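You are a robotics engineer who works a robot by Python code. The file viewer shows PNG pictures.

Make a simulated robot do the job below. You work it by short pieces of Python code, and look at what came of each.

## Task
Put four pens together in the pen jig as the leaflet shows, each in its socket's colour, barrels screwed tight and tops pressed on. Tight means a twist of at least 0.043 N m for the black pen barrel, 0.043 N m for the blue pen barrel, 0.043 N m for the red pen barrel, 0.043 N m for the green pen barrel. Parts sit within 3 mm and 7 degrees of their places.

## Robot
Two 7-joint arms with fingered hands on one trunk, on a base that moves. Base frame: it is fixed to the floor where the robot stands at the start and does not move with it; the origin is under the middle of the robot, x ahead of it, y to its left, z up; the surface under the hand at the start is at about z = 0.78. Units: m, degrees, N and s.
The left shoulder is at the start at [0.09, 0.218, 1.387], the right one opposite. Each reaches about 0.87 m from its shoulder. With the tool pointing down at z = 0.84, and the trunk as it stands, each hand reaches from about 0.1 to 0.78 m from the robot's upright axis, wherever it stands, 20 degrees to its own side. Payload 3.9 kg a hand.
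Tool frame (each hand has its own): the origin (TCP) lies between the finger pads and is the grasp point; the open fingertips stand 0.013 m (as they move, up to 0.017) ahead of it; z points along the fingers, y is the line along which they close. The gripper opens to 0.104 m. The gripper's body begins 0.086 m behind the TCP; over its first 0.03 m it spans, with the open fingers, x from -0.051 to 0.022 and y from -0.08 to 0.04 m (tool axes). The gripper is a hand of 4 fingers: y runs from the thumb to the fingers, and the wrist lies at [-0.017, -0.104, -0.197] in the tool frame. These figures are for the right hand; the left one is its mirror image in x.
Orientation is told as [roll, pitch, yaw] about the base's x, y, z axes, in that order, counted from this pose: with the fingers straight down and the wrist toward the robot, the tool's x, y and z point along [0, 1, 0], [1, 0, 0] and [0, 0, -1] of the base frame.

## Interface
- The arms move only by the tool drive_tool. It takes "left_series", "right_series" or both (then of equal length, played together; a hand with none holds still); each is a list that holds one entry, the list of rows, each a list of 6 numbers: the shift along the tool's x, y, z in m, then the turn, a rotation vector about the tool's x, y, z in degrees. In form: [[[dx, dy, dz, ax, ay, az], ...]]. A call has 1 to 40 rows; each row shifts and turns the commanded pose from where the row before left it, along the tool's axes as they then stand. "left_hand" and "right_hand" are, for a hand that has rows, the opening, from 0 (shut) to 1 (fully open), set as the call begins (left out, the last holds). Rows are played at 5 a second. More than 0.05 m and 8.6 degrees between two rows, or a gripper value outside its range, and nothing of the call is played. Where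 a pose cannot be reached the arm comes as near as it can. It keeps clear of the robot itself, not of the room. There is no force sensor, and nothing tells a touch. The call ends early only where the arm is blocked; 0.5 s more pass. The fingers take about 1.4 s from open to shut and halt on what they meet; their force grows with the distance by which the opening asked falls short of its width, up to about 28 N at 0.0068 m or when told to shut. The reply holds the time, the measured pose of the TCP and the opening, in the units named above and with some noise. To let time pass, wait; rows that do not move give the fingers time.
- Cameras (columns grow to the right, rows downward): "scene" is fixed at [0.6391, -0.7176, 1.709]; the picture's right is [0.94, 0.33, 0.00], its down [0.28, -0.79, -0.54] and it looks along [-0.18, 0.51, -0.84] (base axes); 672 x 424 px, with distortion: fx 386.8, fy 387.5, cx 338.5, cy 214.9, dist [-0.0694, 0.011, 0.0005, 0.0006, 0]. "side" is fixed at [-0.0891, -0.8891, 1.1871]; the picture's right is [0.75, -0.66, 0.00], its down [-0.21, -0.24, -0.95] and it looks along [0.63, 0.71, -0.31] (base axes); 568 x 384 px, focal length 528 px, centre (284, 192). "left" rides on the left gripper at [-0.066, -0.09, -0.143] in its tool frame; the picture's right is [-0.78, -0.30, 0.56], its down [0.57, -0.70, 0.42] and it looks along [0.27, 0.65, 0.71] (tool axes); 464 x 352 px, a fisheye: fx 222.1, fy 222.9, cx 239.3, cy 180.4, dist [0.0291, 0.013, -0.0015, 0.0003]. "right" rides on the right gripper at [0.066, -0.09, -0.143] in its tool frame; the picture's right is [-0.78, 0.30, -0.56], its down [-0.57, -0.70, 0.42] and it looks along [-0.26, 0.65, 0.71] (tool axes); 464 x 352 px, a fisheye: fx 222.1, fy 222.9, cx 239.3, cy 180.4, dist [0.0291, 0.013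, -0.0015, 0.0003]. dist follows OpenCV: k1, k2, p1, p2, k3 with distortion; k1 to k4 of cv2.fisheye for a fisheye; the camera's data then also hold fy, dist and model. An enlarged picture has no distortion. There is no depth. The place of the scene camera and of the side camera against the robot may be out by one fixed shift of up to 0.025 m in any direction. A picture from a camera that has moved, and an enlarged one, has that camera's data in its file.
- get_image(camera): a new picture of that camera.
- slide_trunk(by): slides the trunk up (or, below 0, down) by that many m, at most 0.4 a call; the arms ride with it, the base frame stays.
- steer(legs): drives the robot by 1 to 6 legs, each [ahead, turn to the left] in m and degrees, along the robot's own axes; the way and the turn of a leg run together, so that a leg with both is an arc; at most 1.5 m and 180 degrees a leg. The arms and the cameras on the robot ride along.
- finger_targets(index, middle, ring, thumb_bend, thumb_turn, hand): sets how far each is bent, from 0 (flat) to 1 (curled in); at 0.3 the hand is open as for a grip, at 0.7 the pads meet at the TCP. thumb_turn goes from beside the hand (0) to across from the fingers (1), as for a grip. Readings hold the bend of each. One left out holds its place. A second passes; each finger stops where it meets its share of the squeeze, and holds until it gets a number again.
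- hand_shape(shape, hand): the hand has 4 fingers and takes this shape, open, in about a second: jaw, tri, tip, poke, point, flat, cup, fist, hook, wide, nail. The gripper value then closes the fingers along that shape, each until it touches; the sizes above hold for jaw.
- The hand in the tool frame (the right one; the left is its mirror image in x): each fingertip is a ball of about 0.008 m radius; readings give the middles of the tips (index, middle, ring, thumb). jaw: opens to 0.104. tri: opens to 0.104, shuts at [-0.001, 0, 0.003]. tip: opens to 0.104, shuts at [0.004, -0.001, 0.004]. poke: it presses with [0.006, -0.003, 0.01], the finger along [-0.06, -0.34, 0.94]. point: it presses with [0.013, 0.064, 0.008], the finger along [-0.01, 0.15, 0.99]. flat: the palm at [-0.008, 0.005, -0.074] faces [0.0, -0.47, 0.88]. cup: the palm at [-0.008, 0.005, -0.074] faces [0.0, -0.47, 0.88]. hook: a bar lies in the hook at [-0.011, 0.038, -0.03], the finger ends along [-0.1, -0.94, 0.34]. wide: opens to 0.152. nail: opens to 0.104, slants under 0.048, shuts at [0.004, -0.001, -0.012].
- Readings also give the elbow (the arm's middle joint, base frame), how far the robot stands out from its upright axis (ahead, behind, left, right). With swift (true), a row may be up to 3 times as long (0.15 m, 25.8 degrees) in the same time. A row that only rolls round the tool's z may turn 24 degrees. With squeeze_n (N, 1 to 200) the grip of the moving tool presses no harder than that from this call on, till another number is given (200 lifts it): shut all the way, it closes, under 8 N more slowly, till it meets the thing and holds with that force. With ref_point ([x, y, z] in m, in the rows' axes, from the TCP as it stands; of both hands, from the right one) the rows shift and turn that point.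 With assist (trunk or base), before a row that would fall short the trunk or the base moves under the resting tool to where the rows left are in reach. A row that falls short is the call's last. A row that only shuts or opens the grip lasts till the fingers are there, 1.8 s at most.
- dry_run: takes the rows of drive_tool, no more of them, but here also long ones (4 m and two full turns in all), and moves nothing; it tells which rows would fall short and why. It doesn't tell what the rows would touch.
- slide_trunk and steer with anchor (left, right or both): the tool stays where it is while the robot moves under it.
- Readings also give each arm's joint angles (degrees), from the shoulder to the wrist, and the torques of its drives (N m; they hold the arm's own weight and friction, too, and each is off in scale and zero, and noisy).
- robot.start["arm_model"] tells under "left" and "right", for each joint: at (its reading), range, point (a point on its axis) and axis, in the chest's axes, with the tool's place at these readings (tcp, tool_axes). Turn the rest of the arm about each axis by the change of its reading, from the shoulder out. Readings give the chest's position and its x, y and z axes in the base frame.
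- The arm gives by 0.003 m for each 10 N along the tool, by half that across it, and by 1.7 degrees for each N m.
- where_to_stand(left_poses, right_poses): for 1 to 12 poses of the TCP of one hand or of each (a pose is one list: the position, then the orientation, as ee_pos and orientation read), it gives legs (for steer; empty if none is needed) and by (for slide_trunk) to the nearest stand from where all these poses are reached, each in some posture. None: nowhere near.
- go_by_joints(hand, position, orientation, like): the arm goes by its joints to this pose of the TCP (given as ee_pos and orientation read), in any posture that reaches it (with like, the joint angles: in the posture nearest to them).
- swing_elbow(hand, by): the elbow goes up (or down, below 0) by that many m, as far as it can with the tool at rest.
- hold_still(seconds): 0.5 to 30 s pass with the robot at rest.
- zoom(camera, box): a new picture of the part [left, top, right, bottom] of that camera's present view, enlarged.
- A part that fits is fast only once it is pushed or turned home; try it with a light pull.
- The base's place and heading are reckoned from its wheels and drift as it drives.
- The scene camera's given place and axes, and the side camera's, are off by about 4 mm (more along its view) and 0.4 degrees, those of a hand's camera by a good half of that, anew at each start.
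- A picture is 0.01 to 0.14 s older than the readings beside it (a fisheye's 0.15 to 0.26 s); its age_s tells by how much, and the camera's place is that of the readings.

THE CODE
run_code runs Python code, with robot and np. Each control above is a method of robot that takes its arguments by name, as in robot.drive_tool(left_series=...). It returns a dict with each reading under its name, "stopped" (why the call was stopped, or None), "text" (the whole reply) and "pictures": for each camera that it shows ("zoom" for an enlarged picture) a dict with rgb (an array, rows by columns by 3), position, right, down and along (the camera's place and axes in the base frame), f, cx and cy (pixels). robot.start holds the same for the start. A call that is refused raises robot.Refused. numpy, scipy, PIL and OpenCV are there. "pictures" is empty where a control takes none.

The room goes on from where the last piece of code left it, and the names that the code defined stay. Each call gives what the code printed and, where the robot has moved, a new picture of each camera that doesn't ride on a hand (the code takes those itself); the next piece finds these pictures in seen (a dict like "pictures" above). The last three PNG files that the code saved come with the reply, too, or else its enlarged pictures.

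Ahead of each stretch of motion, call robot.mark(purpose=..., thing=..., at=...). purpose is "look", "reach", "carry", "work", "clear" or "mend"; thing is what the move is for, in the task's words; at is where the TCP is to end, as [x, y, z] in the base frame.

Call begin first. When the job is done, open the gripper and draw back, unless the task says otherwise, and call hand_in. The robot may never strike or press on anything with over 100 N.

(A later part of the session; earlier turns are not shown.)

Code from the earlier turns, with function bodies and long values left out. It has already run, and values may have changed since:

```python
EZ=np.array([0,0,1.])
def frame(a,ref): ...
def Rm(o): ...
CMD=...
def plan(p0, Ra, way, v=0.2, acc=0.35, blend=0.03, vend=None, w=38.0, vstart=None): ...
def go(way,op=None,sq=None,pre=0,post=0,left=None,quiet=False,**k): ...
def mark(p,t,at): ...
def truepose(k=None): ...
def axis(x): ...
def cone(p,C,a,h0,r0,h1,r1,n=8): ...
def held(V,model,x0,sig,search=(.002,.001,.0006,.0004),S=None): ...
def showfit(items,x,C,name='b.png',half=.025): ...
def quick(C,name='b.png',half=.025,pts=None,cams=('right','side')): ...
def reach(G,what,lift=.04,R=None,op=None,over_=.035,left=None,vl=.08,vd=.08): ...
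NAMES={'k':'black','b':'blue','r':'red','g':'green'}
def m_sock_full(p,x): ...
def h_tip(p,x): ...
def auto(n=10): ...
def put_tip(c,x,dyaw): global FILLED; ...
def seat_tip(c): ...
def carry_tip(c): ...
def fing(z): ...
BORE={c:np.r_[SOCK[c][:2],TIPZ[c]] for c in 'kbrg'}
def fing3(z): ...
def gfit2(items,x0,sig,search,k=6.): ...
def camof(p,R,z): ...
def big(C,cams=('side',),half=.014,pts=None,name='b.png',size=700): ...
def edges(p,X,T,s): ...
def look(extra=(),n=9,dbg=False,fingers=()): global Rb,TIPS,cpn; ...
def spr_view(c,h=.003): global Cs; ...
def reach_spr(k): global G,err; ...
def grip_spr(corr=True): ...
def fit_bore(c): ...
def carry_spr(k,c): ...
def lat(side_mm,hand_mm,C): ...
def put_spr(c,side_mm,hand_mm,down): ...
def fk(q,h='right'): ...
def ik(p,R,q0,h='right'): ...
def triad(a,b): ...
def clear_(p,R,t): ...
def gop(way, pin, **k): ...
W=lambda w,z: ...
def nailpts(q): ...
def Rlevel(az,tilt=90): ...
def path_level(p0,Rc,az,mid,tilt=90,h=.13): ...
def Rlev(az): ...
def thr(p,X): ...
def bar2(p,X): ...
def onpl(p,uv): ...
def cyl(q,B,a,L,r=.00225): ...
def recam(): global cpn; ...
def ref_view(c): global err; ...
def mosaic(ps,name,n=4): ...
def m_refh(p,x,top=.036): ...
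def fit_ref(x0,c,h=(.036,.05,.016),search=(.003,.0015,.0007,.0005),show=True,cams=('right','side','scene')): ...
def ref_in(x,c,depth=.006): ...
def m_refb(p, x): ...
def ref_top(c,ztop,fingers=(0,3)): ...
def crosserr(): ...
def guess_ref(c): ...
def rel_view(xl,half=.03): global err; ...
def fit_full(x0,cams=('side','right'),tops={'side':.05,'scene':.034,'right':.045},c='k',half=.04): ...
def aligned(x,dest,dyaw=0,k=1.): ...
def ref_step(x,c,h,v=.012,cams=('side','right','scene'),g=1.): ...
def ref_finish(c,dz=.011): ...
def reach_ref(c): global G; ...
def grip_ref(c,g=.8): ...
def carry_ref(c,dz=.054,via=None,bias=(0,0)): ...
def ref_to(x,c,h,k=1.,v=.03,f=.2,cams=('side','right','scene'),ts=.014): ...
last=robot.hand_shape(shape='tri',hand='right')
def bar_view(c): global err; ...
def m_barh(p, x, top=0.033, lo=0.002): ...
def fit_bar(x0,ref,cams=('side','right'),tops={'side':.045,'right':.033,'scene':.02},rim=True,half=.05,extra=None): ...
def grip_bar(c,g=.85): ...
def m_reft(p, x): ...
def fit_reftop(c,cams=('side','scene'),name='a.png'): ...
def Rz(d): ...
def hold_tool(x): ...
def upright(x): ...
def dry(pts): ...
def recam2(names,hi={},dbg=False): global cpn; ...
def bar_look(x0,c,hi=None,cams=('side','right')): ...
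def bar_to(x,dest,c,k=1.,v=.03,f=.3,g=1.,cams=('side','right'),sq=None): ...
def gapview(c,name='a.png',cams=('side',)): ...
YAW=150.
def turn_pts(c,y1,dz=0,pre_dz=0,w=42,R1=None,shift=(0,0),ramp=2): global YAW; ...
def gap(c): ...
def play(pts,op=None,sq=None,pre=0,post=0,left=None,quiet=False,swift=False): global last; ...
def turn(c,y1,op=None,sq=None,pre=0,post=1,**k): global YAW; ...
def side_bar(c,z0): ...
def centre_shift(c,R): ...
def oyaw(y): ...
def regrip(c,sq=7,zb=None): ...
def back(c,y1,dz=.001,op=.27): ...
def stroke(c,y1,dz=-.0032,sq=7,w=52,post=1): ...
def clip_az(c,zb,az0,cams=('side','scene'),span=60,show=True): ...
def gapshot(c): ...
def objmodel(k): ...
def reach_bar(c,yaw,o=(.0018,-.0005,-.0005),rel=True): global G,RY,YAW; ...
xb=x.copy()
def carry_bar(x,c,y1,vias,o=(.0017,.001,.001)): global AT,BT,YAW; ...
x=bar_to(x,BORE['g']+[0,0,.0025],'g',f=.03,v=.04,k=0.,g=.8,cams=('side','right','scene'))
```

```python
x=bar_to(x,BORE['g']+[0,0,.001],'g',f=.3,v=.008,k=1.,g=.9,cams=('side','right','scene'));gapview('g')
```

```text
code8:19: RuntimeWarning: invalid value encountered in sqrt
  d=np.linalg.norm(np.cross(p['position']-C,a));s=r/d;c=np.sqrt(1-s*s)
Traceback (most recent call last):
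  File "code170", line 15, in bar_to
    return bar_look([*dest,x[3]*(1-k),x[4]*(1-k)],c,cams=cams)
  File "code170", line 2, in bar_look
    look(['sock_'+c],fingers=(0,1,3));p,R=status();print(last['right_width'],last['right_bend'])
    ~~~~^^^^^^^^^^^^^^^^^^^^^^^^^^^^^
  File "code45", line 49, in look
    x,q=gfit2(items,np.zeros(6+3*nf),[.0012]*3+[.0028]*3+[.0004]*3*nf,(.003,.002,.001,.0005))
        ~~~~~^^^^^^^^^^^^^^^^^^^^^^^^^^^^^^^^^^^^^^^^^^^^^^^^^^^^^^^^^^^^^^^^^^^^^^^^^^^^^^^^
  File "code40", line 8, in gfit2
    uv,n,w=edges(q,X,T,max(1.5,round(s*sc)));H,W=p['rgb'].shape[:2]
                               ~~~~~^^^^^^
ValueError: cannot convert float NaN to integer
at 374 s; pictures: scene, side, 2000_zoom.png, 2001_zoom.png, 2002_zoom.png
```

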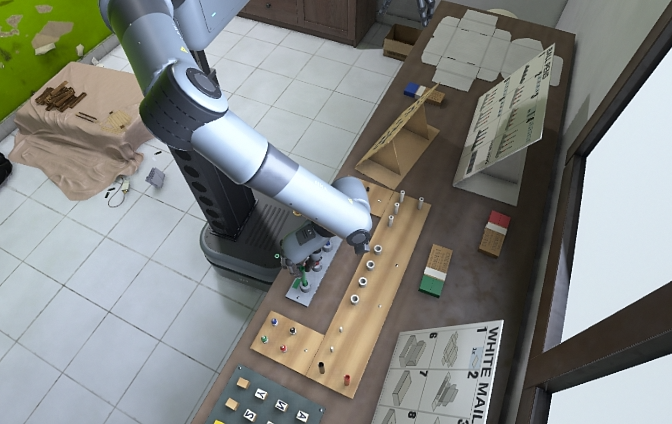

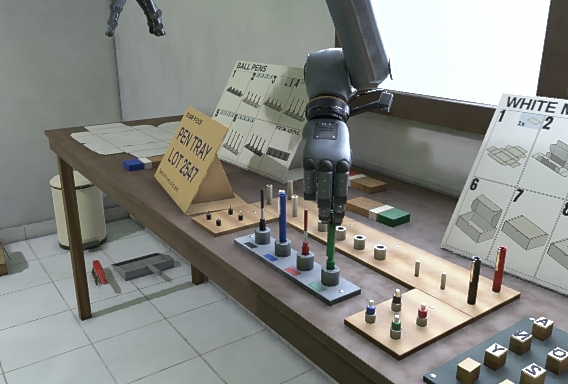

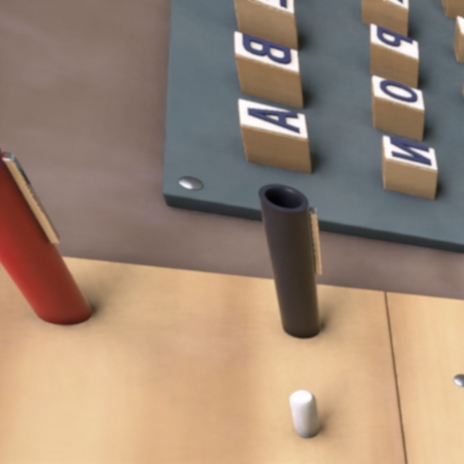

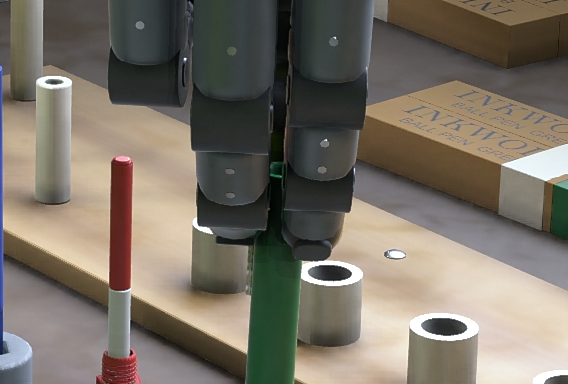

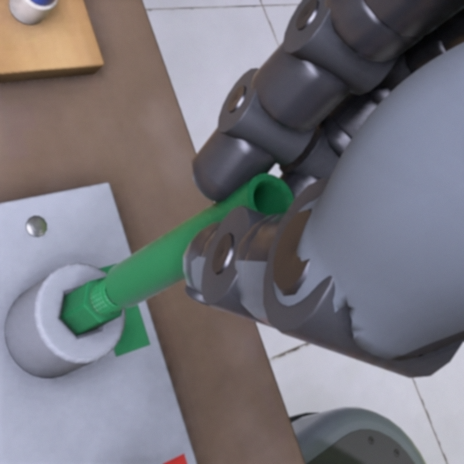

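```python
def sil(p,C,r,h0,h1,a=EZ,n=10,sides=(1,-1)):
    e1,e2,a=frame(a,p['position']-C);h=np.linspace(h0,h1,n)
    d=np.linalg.norm(np.cross(p['position']-C,a));s=min(r/d,.95);c=np.sqrt(1-s*s)
    return np.vstack([C+r*(s*e1+sg*c*e2)+np.outer(h,a) for sg in sides]),np.tile(a,(n*len(sides),1))
x=bar_look([*(BORE['g']+[0,0,.001]),0,0],'g',cams=('side','right','scene'));gapview('g')
```

```text
pnp ['sock_g', 'refSr', 'hold_k', 'sock_r', 'bar_k'] q 0.082 tips [[0.0067, 0.0083, 0.0035], [-0.0113, 0.0051, 0.0039], [0.0, -0.0114, 0.0037]]
true [ 0.4326 -0.3974  0.8982] true-cmd [0.0021 0.0014 0.0016] true-read [ 0.001   0.0003 -0.0029] eul [   0.0289   -3.1264 -139.4706] pinch [ 0.4358 -0.3991  0.8945]
0.0 [0.69, 0.71, 1.0, 0.7, 1.0]
recam [ 2.3 -0.4  1.3  1.9  6.5  2.1] 0.067
q 0.094 bottom [-2.2 -0.4  0.1] top [-1.2 -1.2 70.1] tilt [ 0.8 -0.7]
scaled 0.8467023172905526
axis in tool [0.1 2.4 5.1] [1.1 3. ]
[(564, 564, 3)]
at 374 s; pictures: b.png, a.png
```

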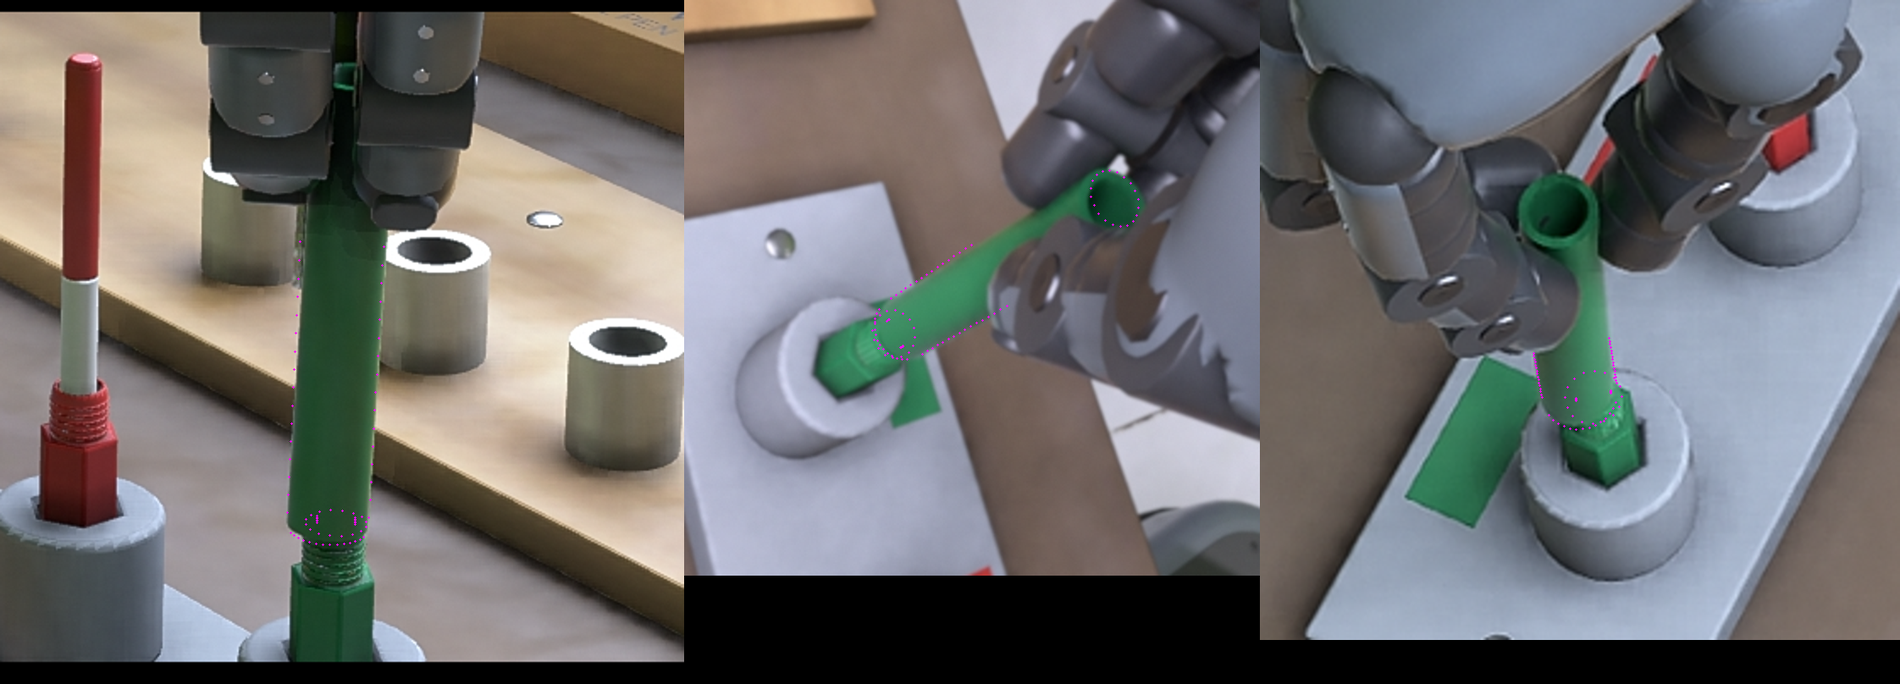

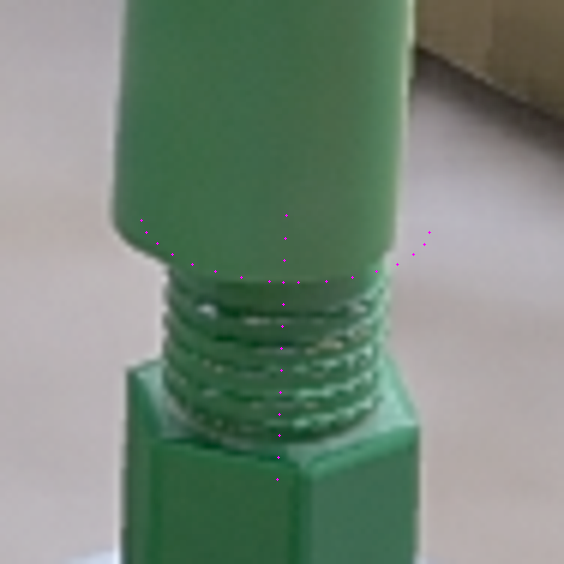

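```python
x=bar_to(x,BORE['g']+[0,0,-.001],'g',f=.05,v=.006,k=0.,g=.75,cams=('side','right','scene'));gapview('g')
```

```text
pnp ['sock_g', 'refSr', 'hold_k', 'sock_r', 'bar_k'] q 0.079 tips [[0.0068, 0.0083, 0.0036], [-0.0113, 0.0051, 0.004], [0.0, -0.0114, 0.0037]]
true [ 0.4341 -0.3971  0.8971] true-cmd [0.0019 0.0015 0.0016] true-read [ 0.0008  0.0011 -0.0008] eul [   0.0407   -3.1276 -139.4716] pinch [ 0.4374 -0.3988  0.8934]
0.0 [0.69, 0.71, 1.0, 0.7, 1.0]
recam [ 2.5 -0.2  1.4  2.   7.3  3.5] 0.07
q 0.1 bottom [-0.8 -0.1 -0.1] top [ 0.9 -0.8 69.9] tilt [ 1.4 -0.6]
scaled 0.8459483526268923
axis in tool [0.4 2.  4.2] [1.4 2.5]
[(564, 564, 3)]
at 375 s; pictures: scene, side, b.png, a.png
```

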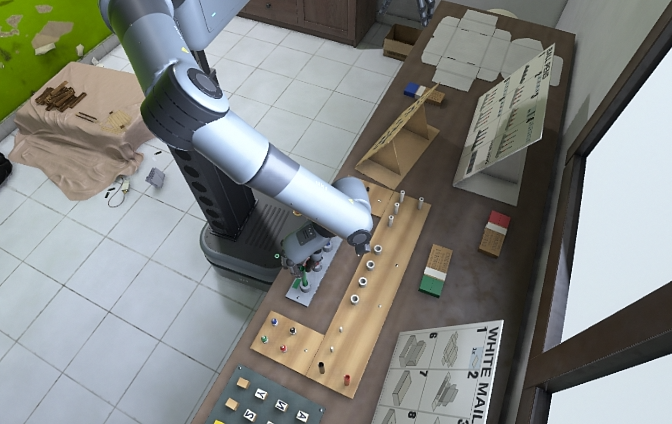

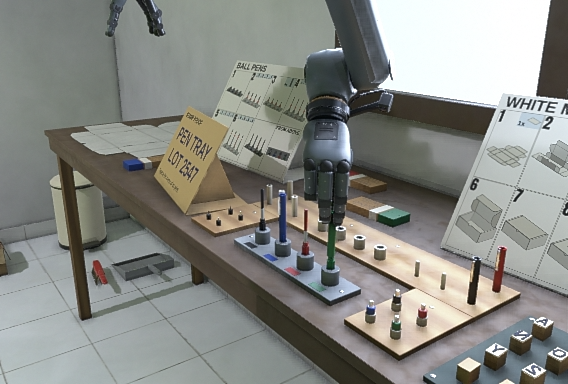

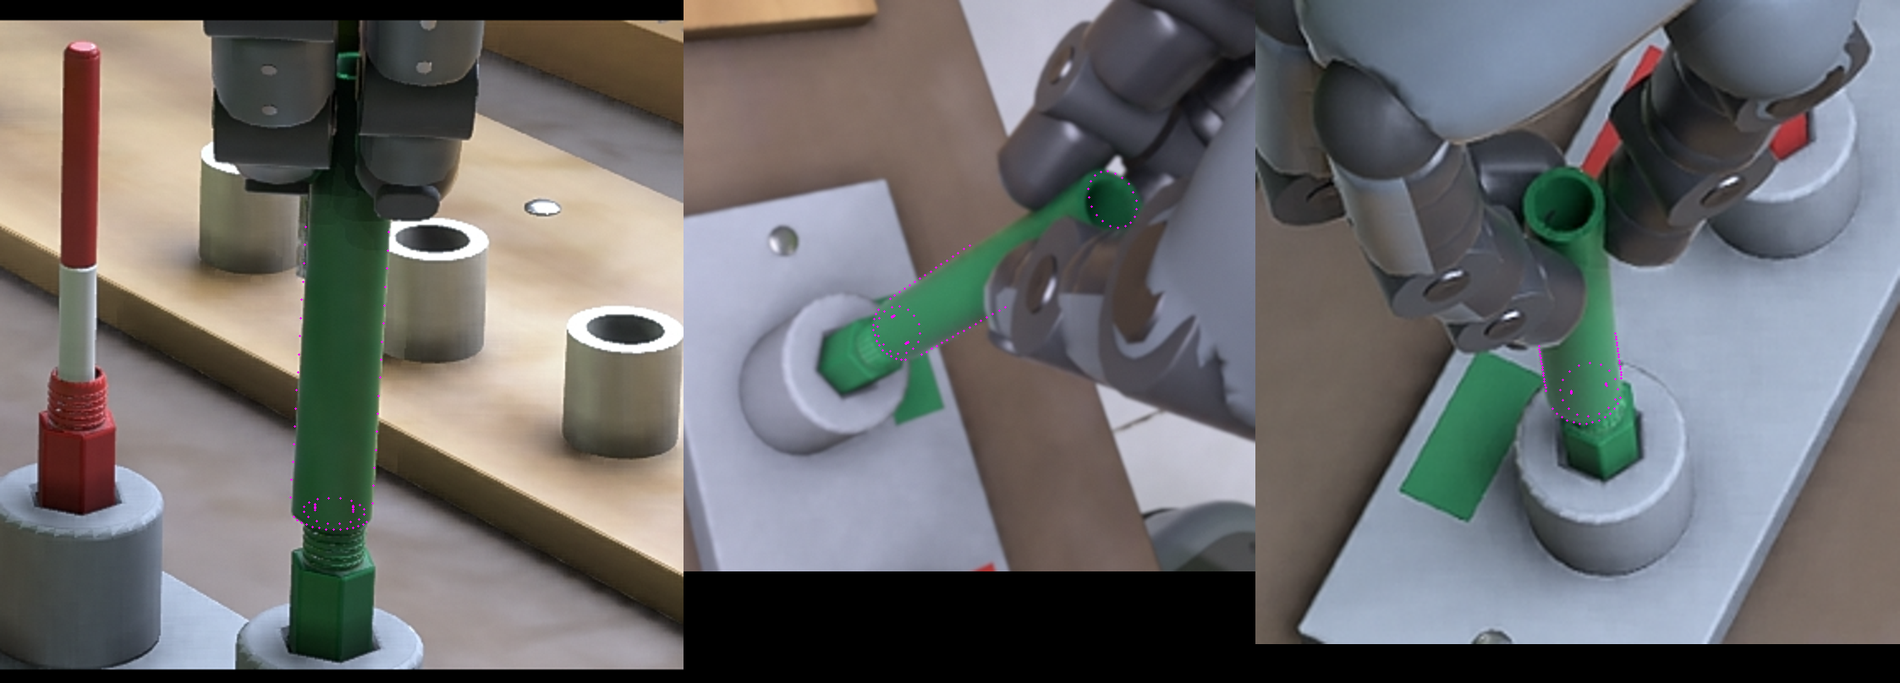

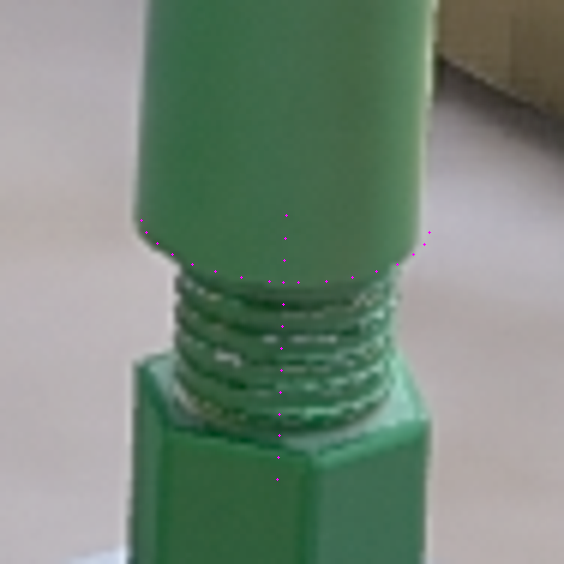

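```python
x=bar_to(x,BORE['g']+[.0006,.0007,-.0008],'g',f=.05,v=.005,k=0.3,g=1.,cams=('side','right','scene'));gapview('g',cams=('side','scene'))
```

```text
pnp ['sock_g', 'refSr', 'hold_k', 'sock_r', 'bar_k'] q 0.075 tips [[0.0068, 0.0082, 0.0036], [-0.0113, 0.0051, 0.004], [-0.0004, -0.0115, 0.0032]]
true [ 0.4351 -0.3958  0.8971] true-cmd [0.002  0.0018 0.0024] true-read [ 0.0004  0.001  -0.0017] eul [   0.0309   -3.1341 -139.4641] pinch [ 0.4383 -0.3973  0.8936]
0.0 [0.7, 0.71, 1.0, 0.69, 1.0]
recam [ 2.2 -0.2  1.3  2.   6.2  3.2] 0.069
q 0.107 bottom [-0.6  0.1 -0.6] top [ 1.7  0.6 69.4] tilt [1.9 0.4]
scaled 0.8482142857142857
axis in tool [0.2 2.3 4.8] [1.  1.4]
[(564, 564, 3), (580, 580, 3)]
at 376 s; pictures: scene, side, b.png, a.png
```

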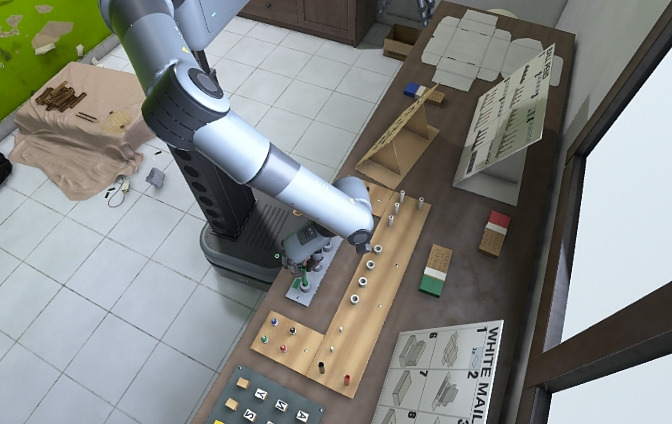

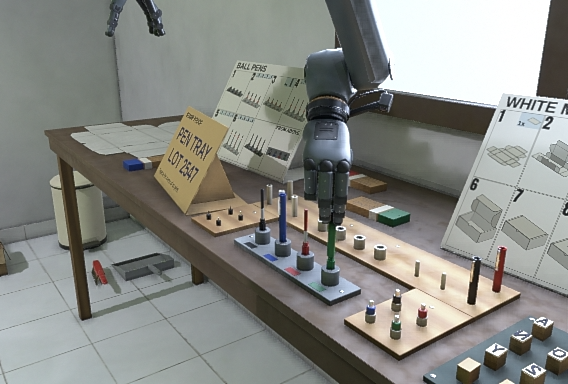

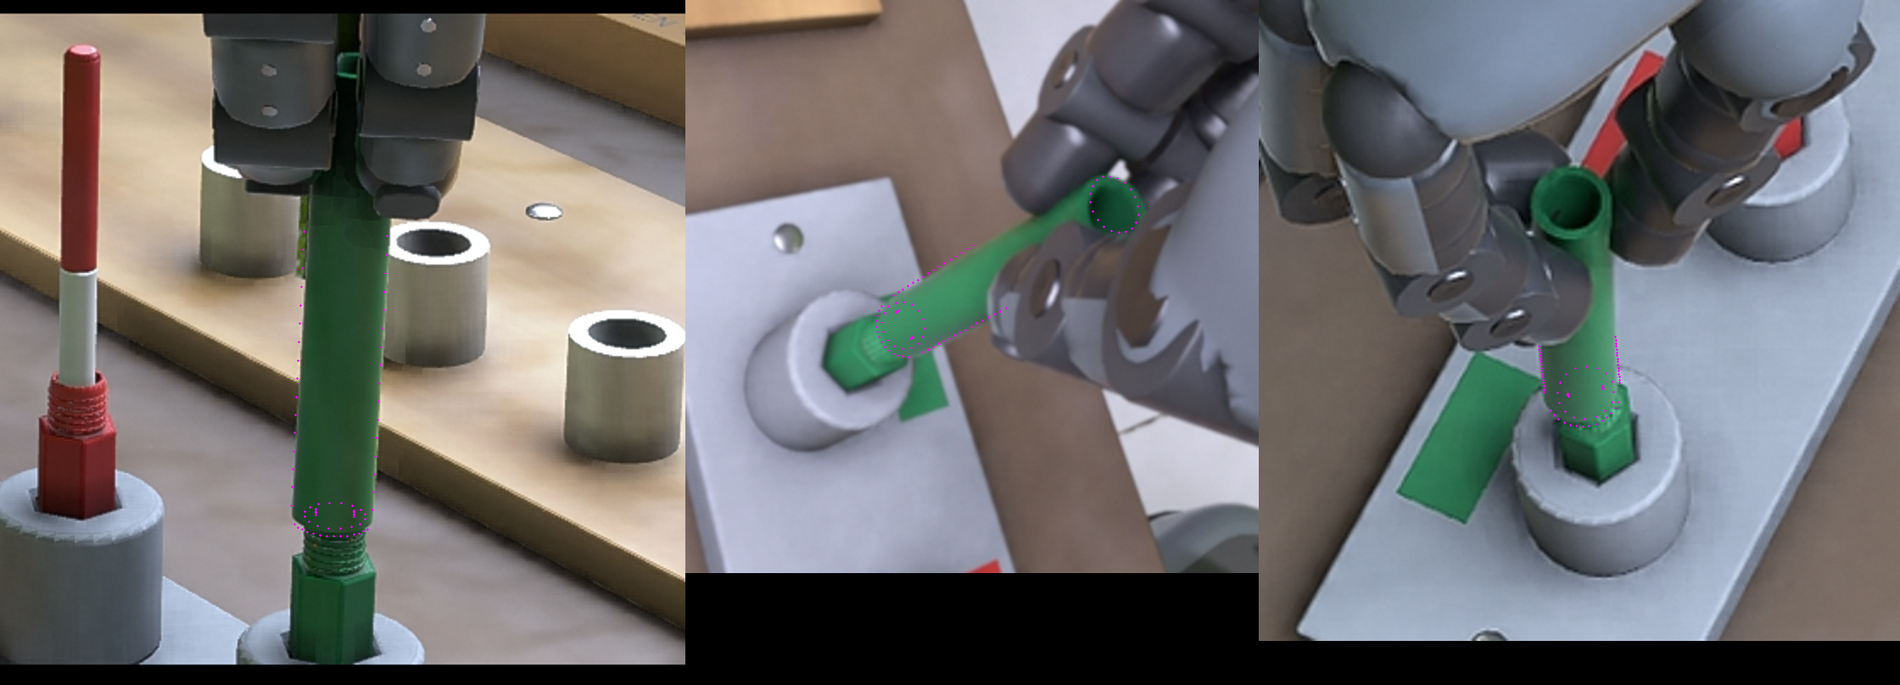

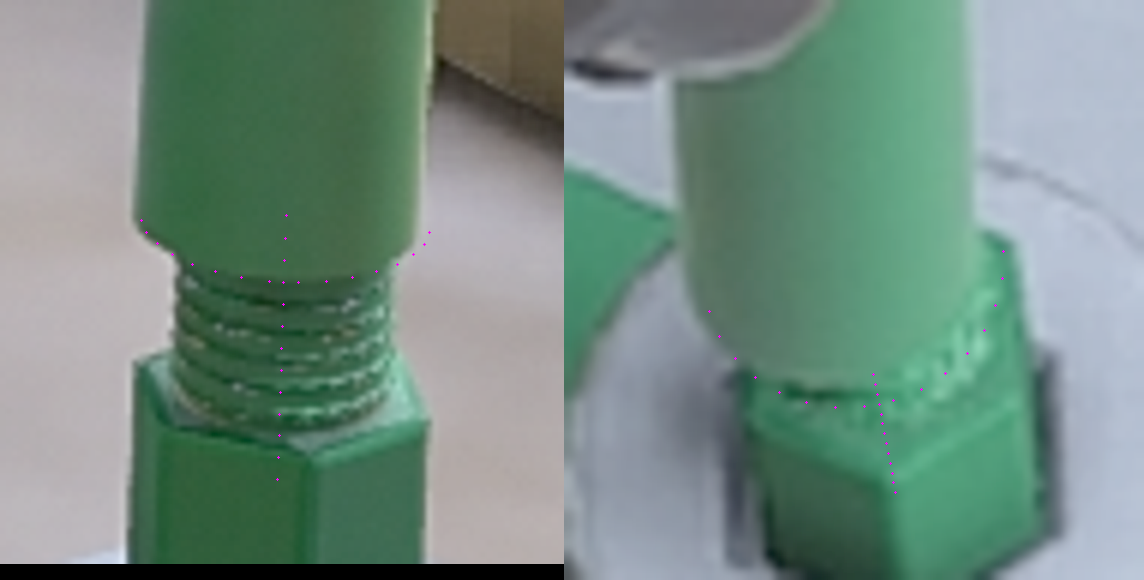

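```python
p0,Rc=CMD['right']
go([(p0+[-.0002,-.0002,.003],Rc,.01)],post=2,quiet=True)
x=bar_look([*(BORE['g']+[0,0,.0015]),0,0],'g',cams=('side','right','scene'));gapview('g',cams=('side','scene'))
```

```text
pnp ['sock_g', 'refSr', 'hold_k', 'sock_r', 'bar_k'] q 0.075 tips [[0.0072, 0.0087, 0.0037], [-0.0113, 0.0051, 0.0039], [-0.0004, -0.0115, 0.0032]]
true [ 0.4356 -0.3961  0.8993] true-cmd [0.0027 0.0017 0.0015] true-read [ 0.0015  0.0003 -0.003 ] eul [   0.4229   -2.9139 -139.535 ] pinch [ 0.4388 -0.3979  0.8958]
0.0005 [0.7, 0.71, 1.0, 0.69, 1.0]
recam [ 1.9 -0.2  1.2  1.4  5.4  2.1] 0.065
q 0.101 bottom [ 1.7 -0.9  2.4] top [ 2.3  0.5 72.4] tilt [0.5 1.1]
scaled 0.8451957295373665
axis in tool [0.4 2.  4. ] [-0.1  1.8]
[(564, 564, 3), (580, 580, 3)]
at 377 s; pictures: scene, side, b.png, a.png
```

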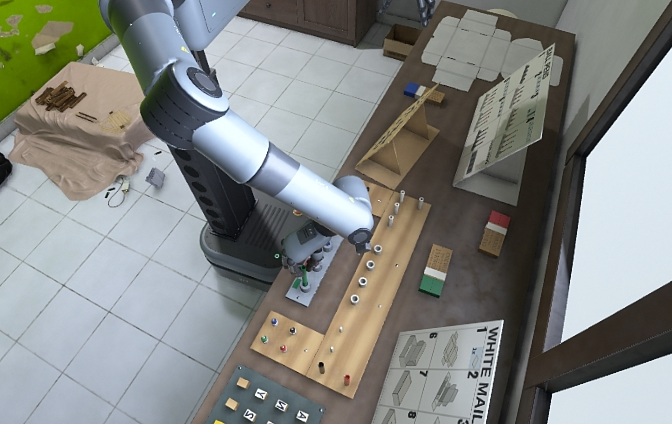

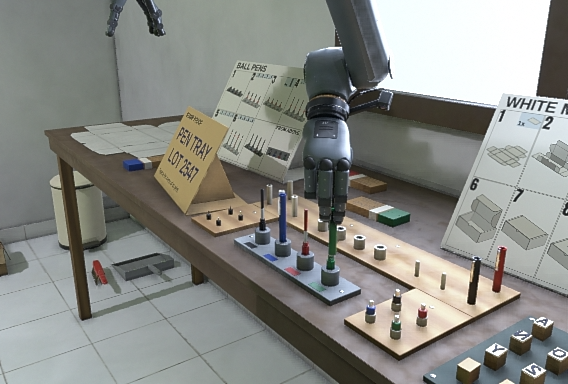

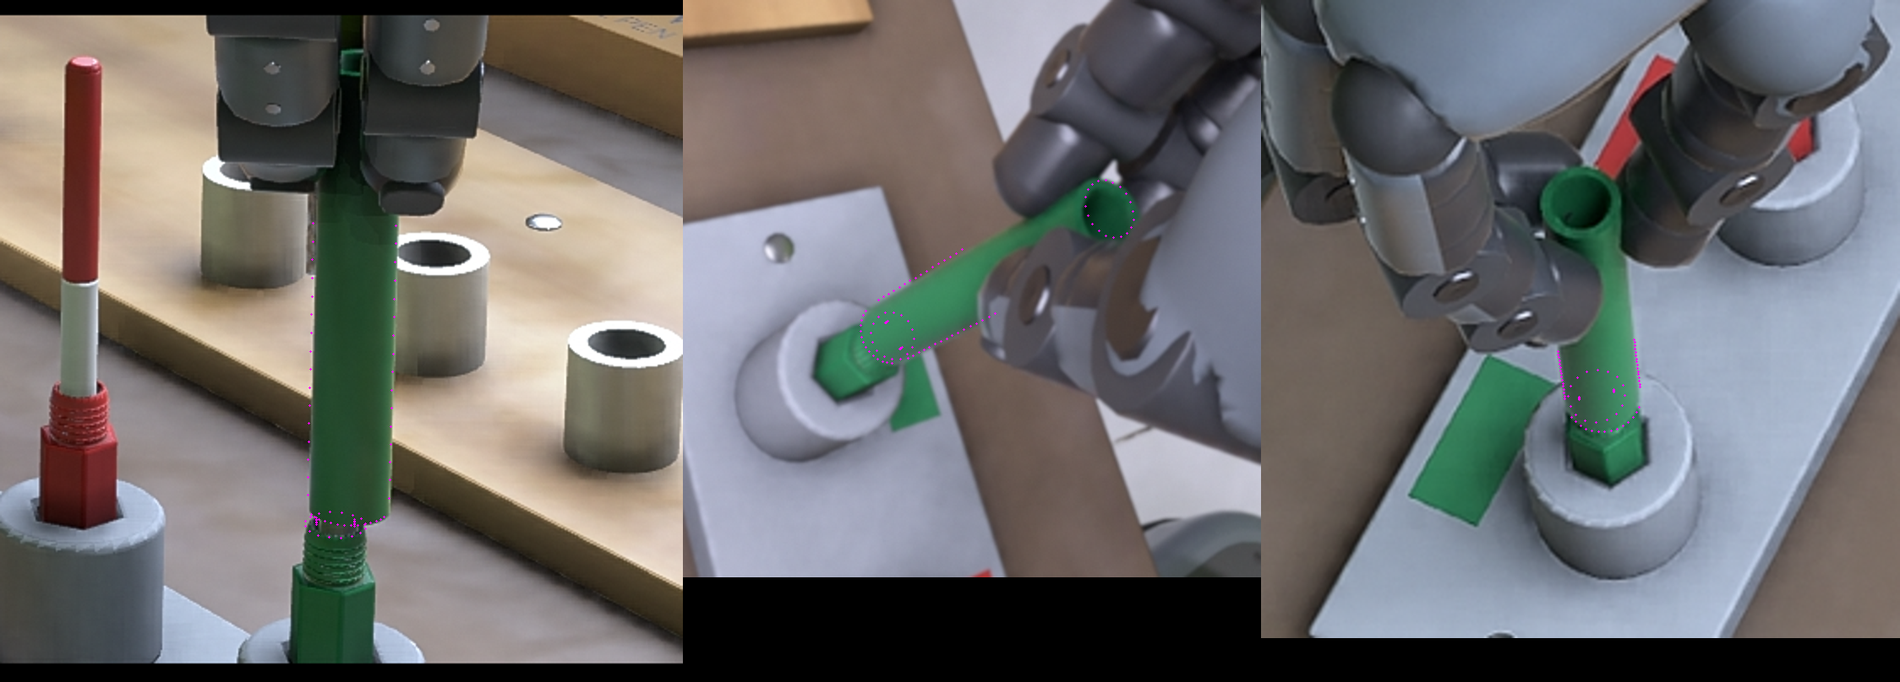

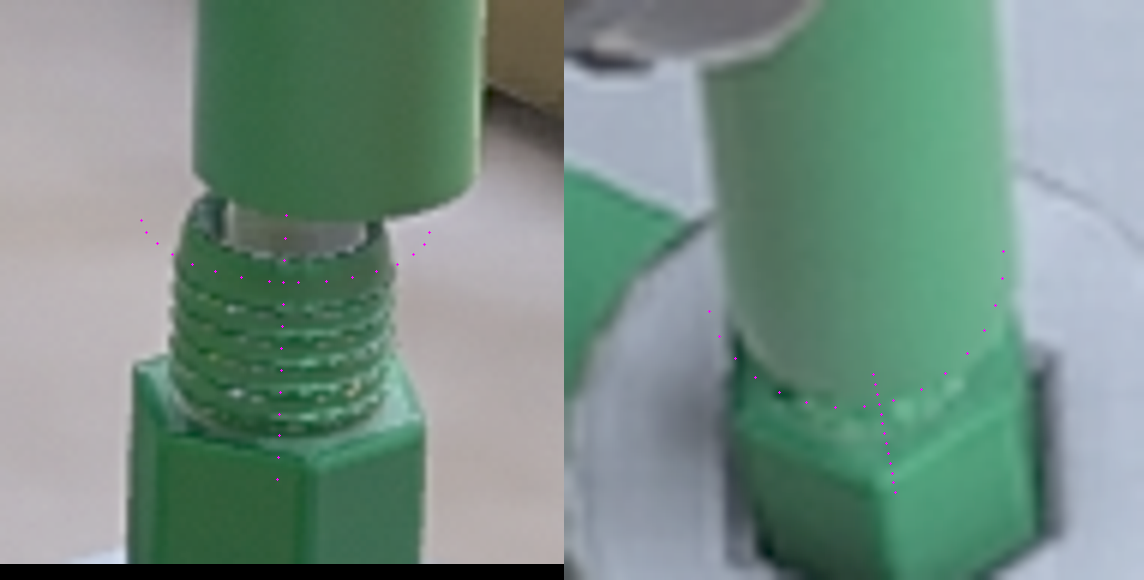

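```python
x[:2]+=[.0001,-.0002]
x=bar_to(x,BORE['g']+[0,0,.0013],'g',f=.3,v=.006,k=0.,g=.85,cams=('side','right','scene'));gapview('g',cams=('side','scene'))
```

```text
pnp ['sock_g', 'refSr', 'hold_k', 'sock_r', 'bar_k'] q 0.078 tips [[0.0072, 0.0087, 0.0038], [-0.0112, 0.0051, 0.004], [-0.0004, -0.0115, 0.0032]]
true [ 0.434  -0.3957  0.8987] true-cmd [0.0026 0.0012 0.002 ] true-read [ 0.0018  0.0008 -0.0014] eul [   0.4548   -2.9236 -139.5308] pinch [ 0.4371 -0.3976  0.8951]
0.0005 [0.7, 0.71, 1.0, 0.69, 1.0]
recam [ 2.7 -0.7  1.3  3.7  8.6  2.7] 0.063
q 0.103 bottom [ 0.1 -0.5  1.9] top [ 0.7  0.5 71.9] tilt [0.5 0.9]
scaled 0.8467023172905526
axis in tool [0.7 2.2 3.8] [0.1 2. ]
[(564, 564, 3), (580, 580, 3)]
at 378 s; pictures: scene, side, b.png, a.png
```

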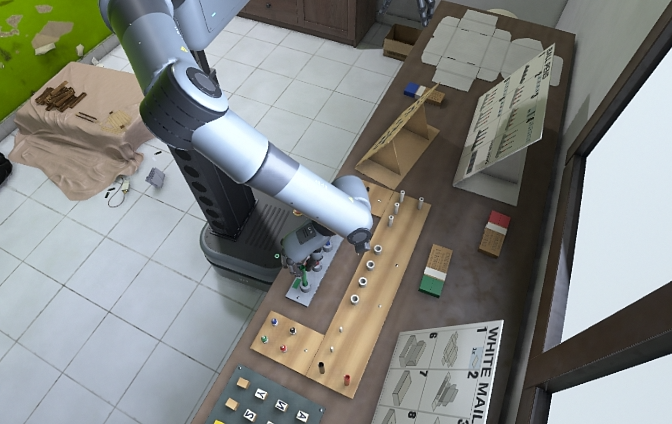

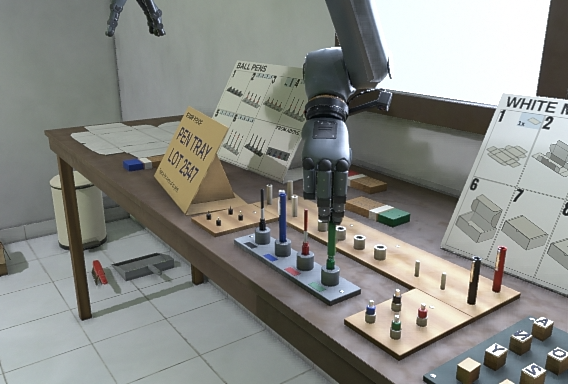

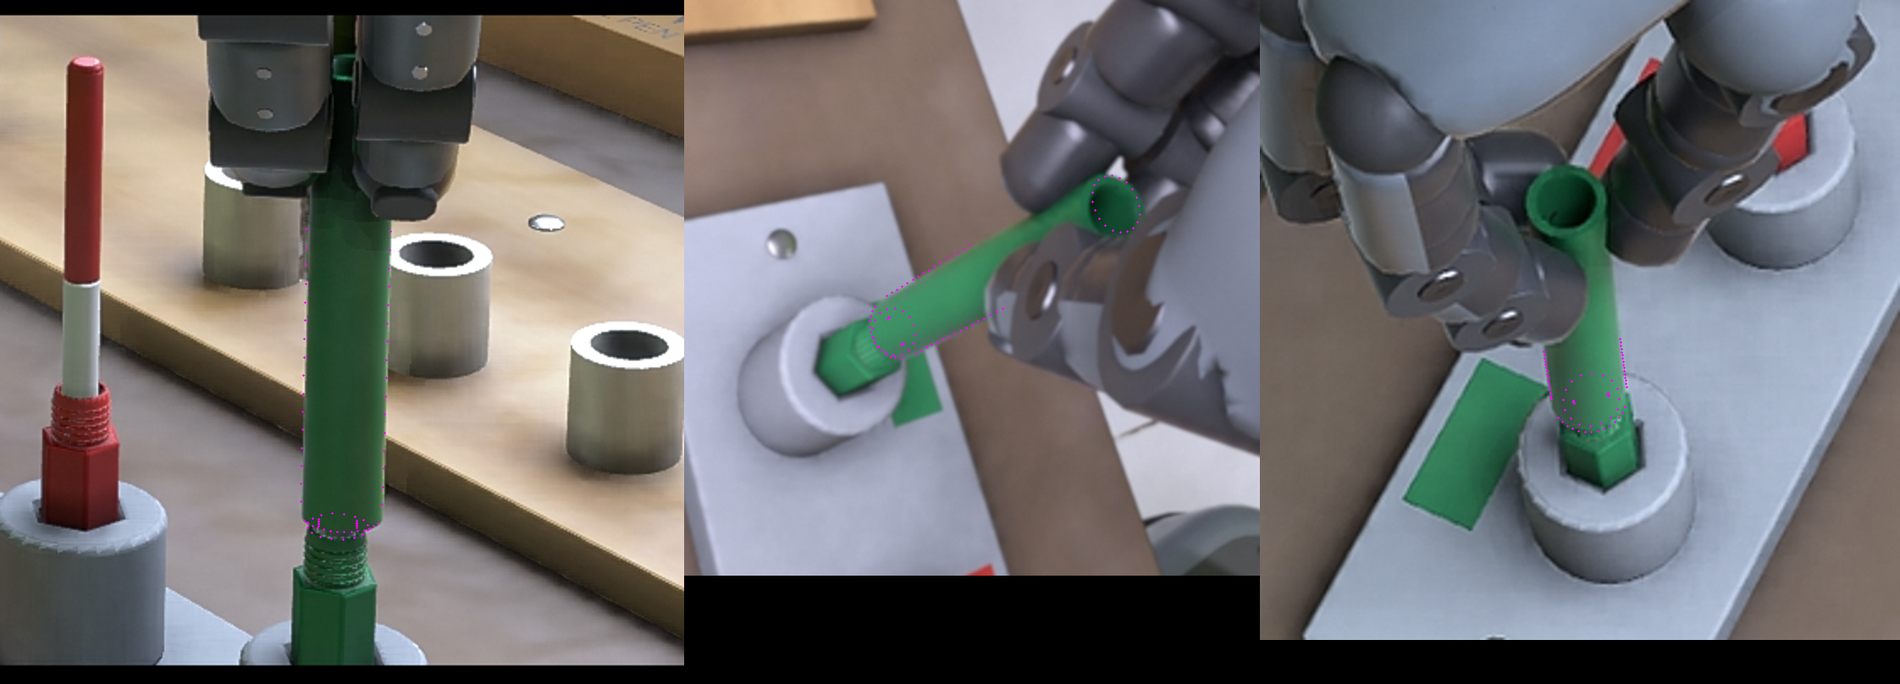

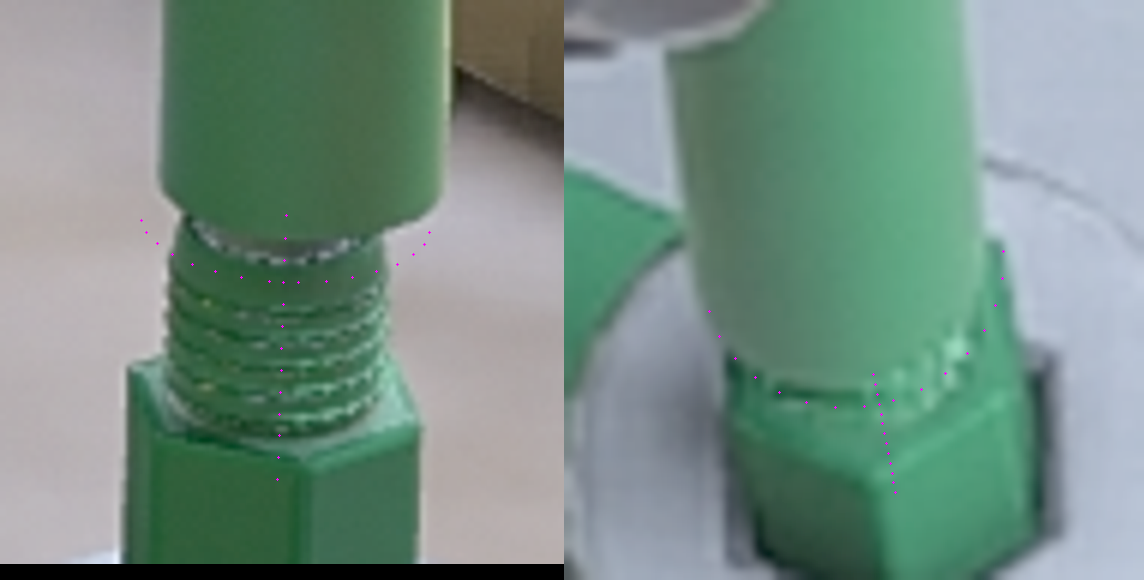

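```python
p0,Rc=CMD['right']
go([(p0+[.0002,.0011,-.0005],Rc,.005),(p0+[.0002,.0011,-.004],Rc,.008)],blend=.0004,post=2,quiet=True)
x=bar_look([*(BORE['g']+[0,0,-.0015]),0,0],'g',cams=('side','right','scene'));gapview('g',cams=('side','scene'))
```

```text
pnp ['sock_g', 'refSr', 'hold_k', 'sock_r', 'bar_k'] q 0.081 tips [[0.0072, 0.0087, 0.0037], [-0.0113, 0.0051, 0.004], [-0.0004, -0.0115, 0.0032]]
true [ 0.434  -0.3948  0.8945] true-cmd [0.0025 0.001  0.0018] true-read [ 0.001   0.0007 -0.0026] eul [   0.4402   -2.9309 -139.5222] pinch [ 0.4372 -0.3966  0.891 ]
0.0005 [0.7, 0.71, 1.0, 0.69, 1.0]
recam [ 1.9 -0.1  1.3  1.3  5.5  2.4] 0.065
q 0.107 bottom [ 0.2  0.3 -2.4] top [ 0.6  1.8 67.5] tilt [0.3 1.2]
scaled 0.8429458740017747
axis in tool [0.4 2.1 4. ] [-0.3  1.9]
[(564, 564, 3), (580, 580, 3)]
at 380 s; pictures: scene, side, b.png, a.png
```

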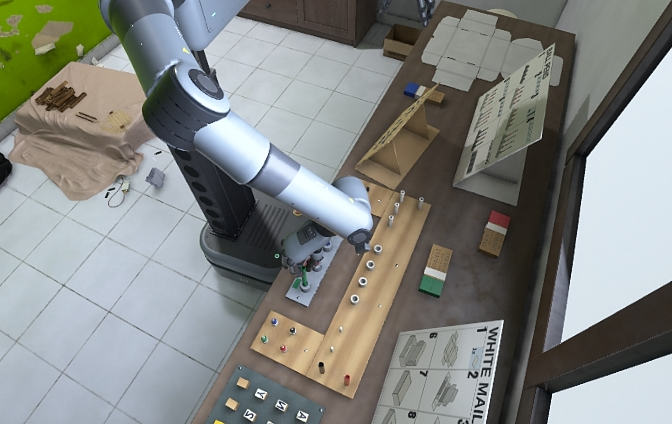

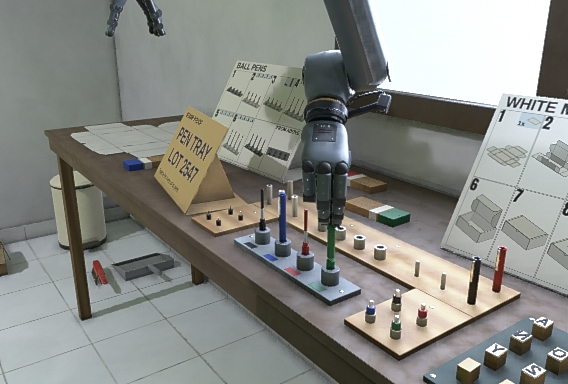

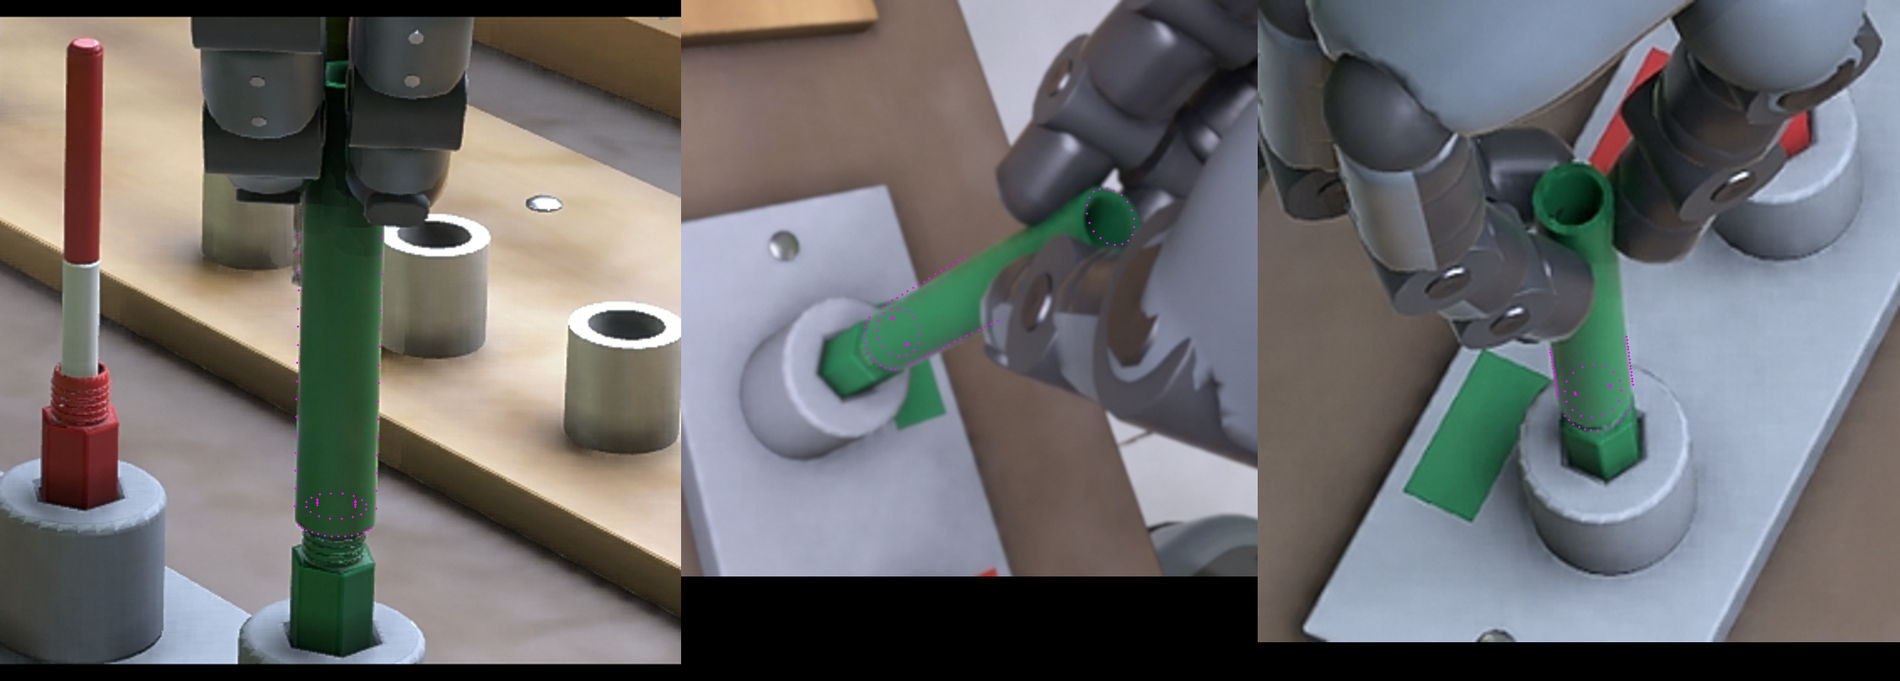

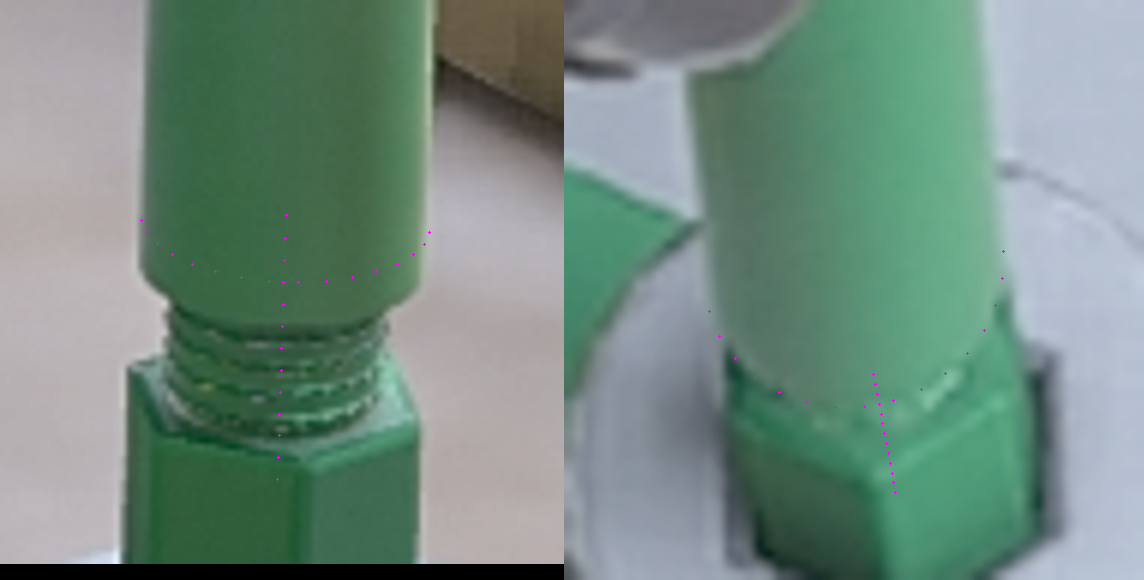

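```python
def oyaw(y):return np.array([np.interp(y,[-120,-40,25,60,150,195],v) for v in ([1.2,1.6,1.6,2.0,2.5,2.0],[.8,-.4,-1.2,-1.0,0,1.3])]+[0])*1e-3
mark('work','green barrel',CMD['right'][0]-[0,0,.006])
print(centre_shift('g',None))
turn('g',-115,pre_dz=-.002,dz=-.0016,w=52,R1=Rm([0,0,-115]),shift=(0,0),post=1)
x=bar_look([*(BORE['g']+[0,0,-.005]),0,0],'g');gapview('g')
```

```text
[-0.0007 -0.0041]
yaw -115 rows 37 t 387.6 ori [-0.4, 0.2, -114.4] w 0.0002 q [3.3, 26.1, -19.2, 92.3, -2.0, -111.7, 128.9] tq [8.15, 3.6, 4.47, 6.42, -1.22, -0.52, 0.01] None
pnp ['sock_g', 'refSr', 'hold_g', 'hold_k', 'sock_r', 'bar_k', 'bar_r'] q 0.082 tips [[0.0078, 0.0083, 0.0045], [-0.0113, 0.0051, 0.0039], [-0.0004, -0.0115, 0.0032]]
true [ 0.4329 -0.3927  0.8928] true-cmd [0.0022 0.0024 0.0035] true-read [ 0.0036  0.0006 -0.0017] eul [  -0.5032    0.1305 -114.4316] pinch [ 0.4369 -0.3927  0.8889]
0.0002 [0.69, 0.71, 1.0, 0.69, 1.0]
recam [ 1.9  0.7  0.8 -2.2  6.7  2.8] 0.074
q 0.098 bottom [ 0.4  0.9 -6.5] top [-1.8  2.2 63.4] tilt [-1.8  1.1]
axis in tool [-0.6  4.1  6.3] [-2.6 -0.4]
[(564, 564, 3)]
at 388 s; pictures: scene, side, b.png, a.png
```

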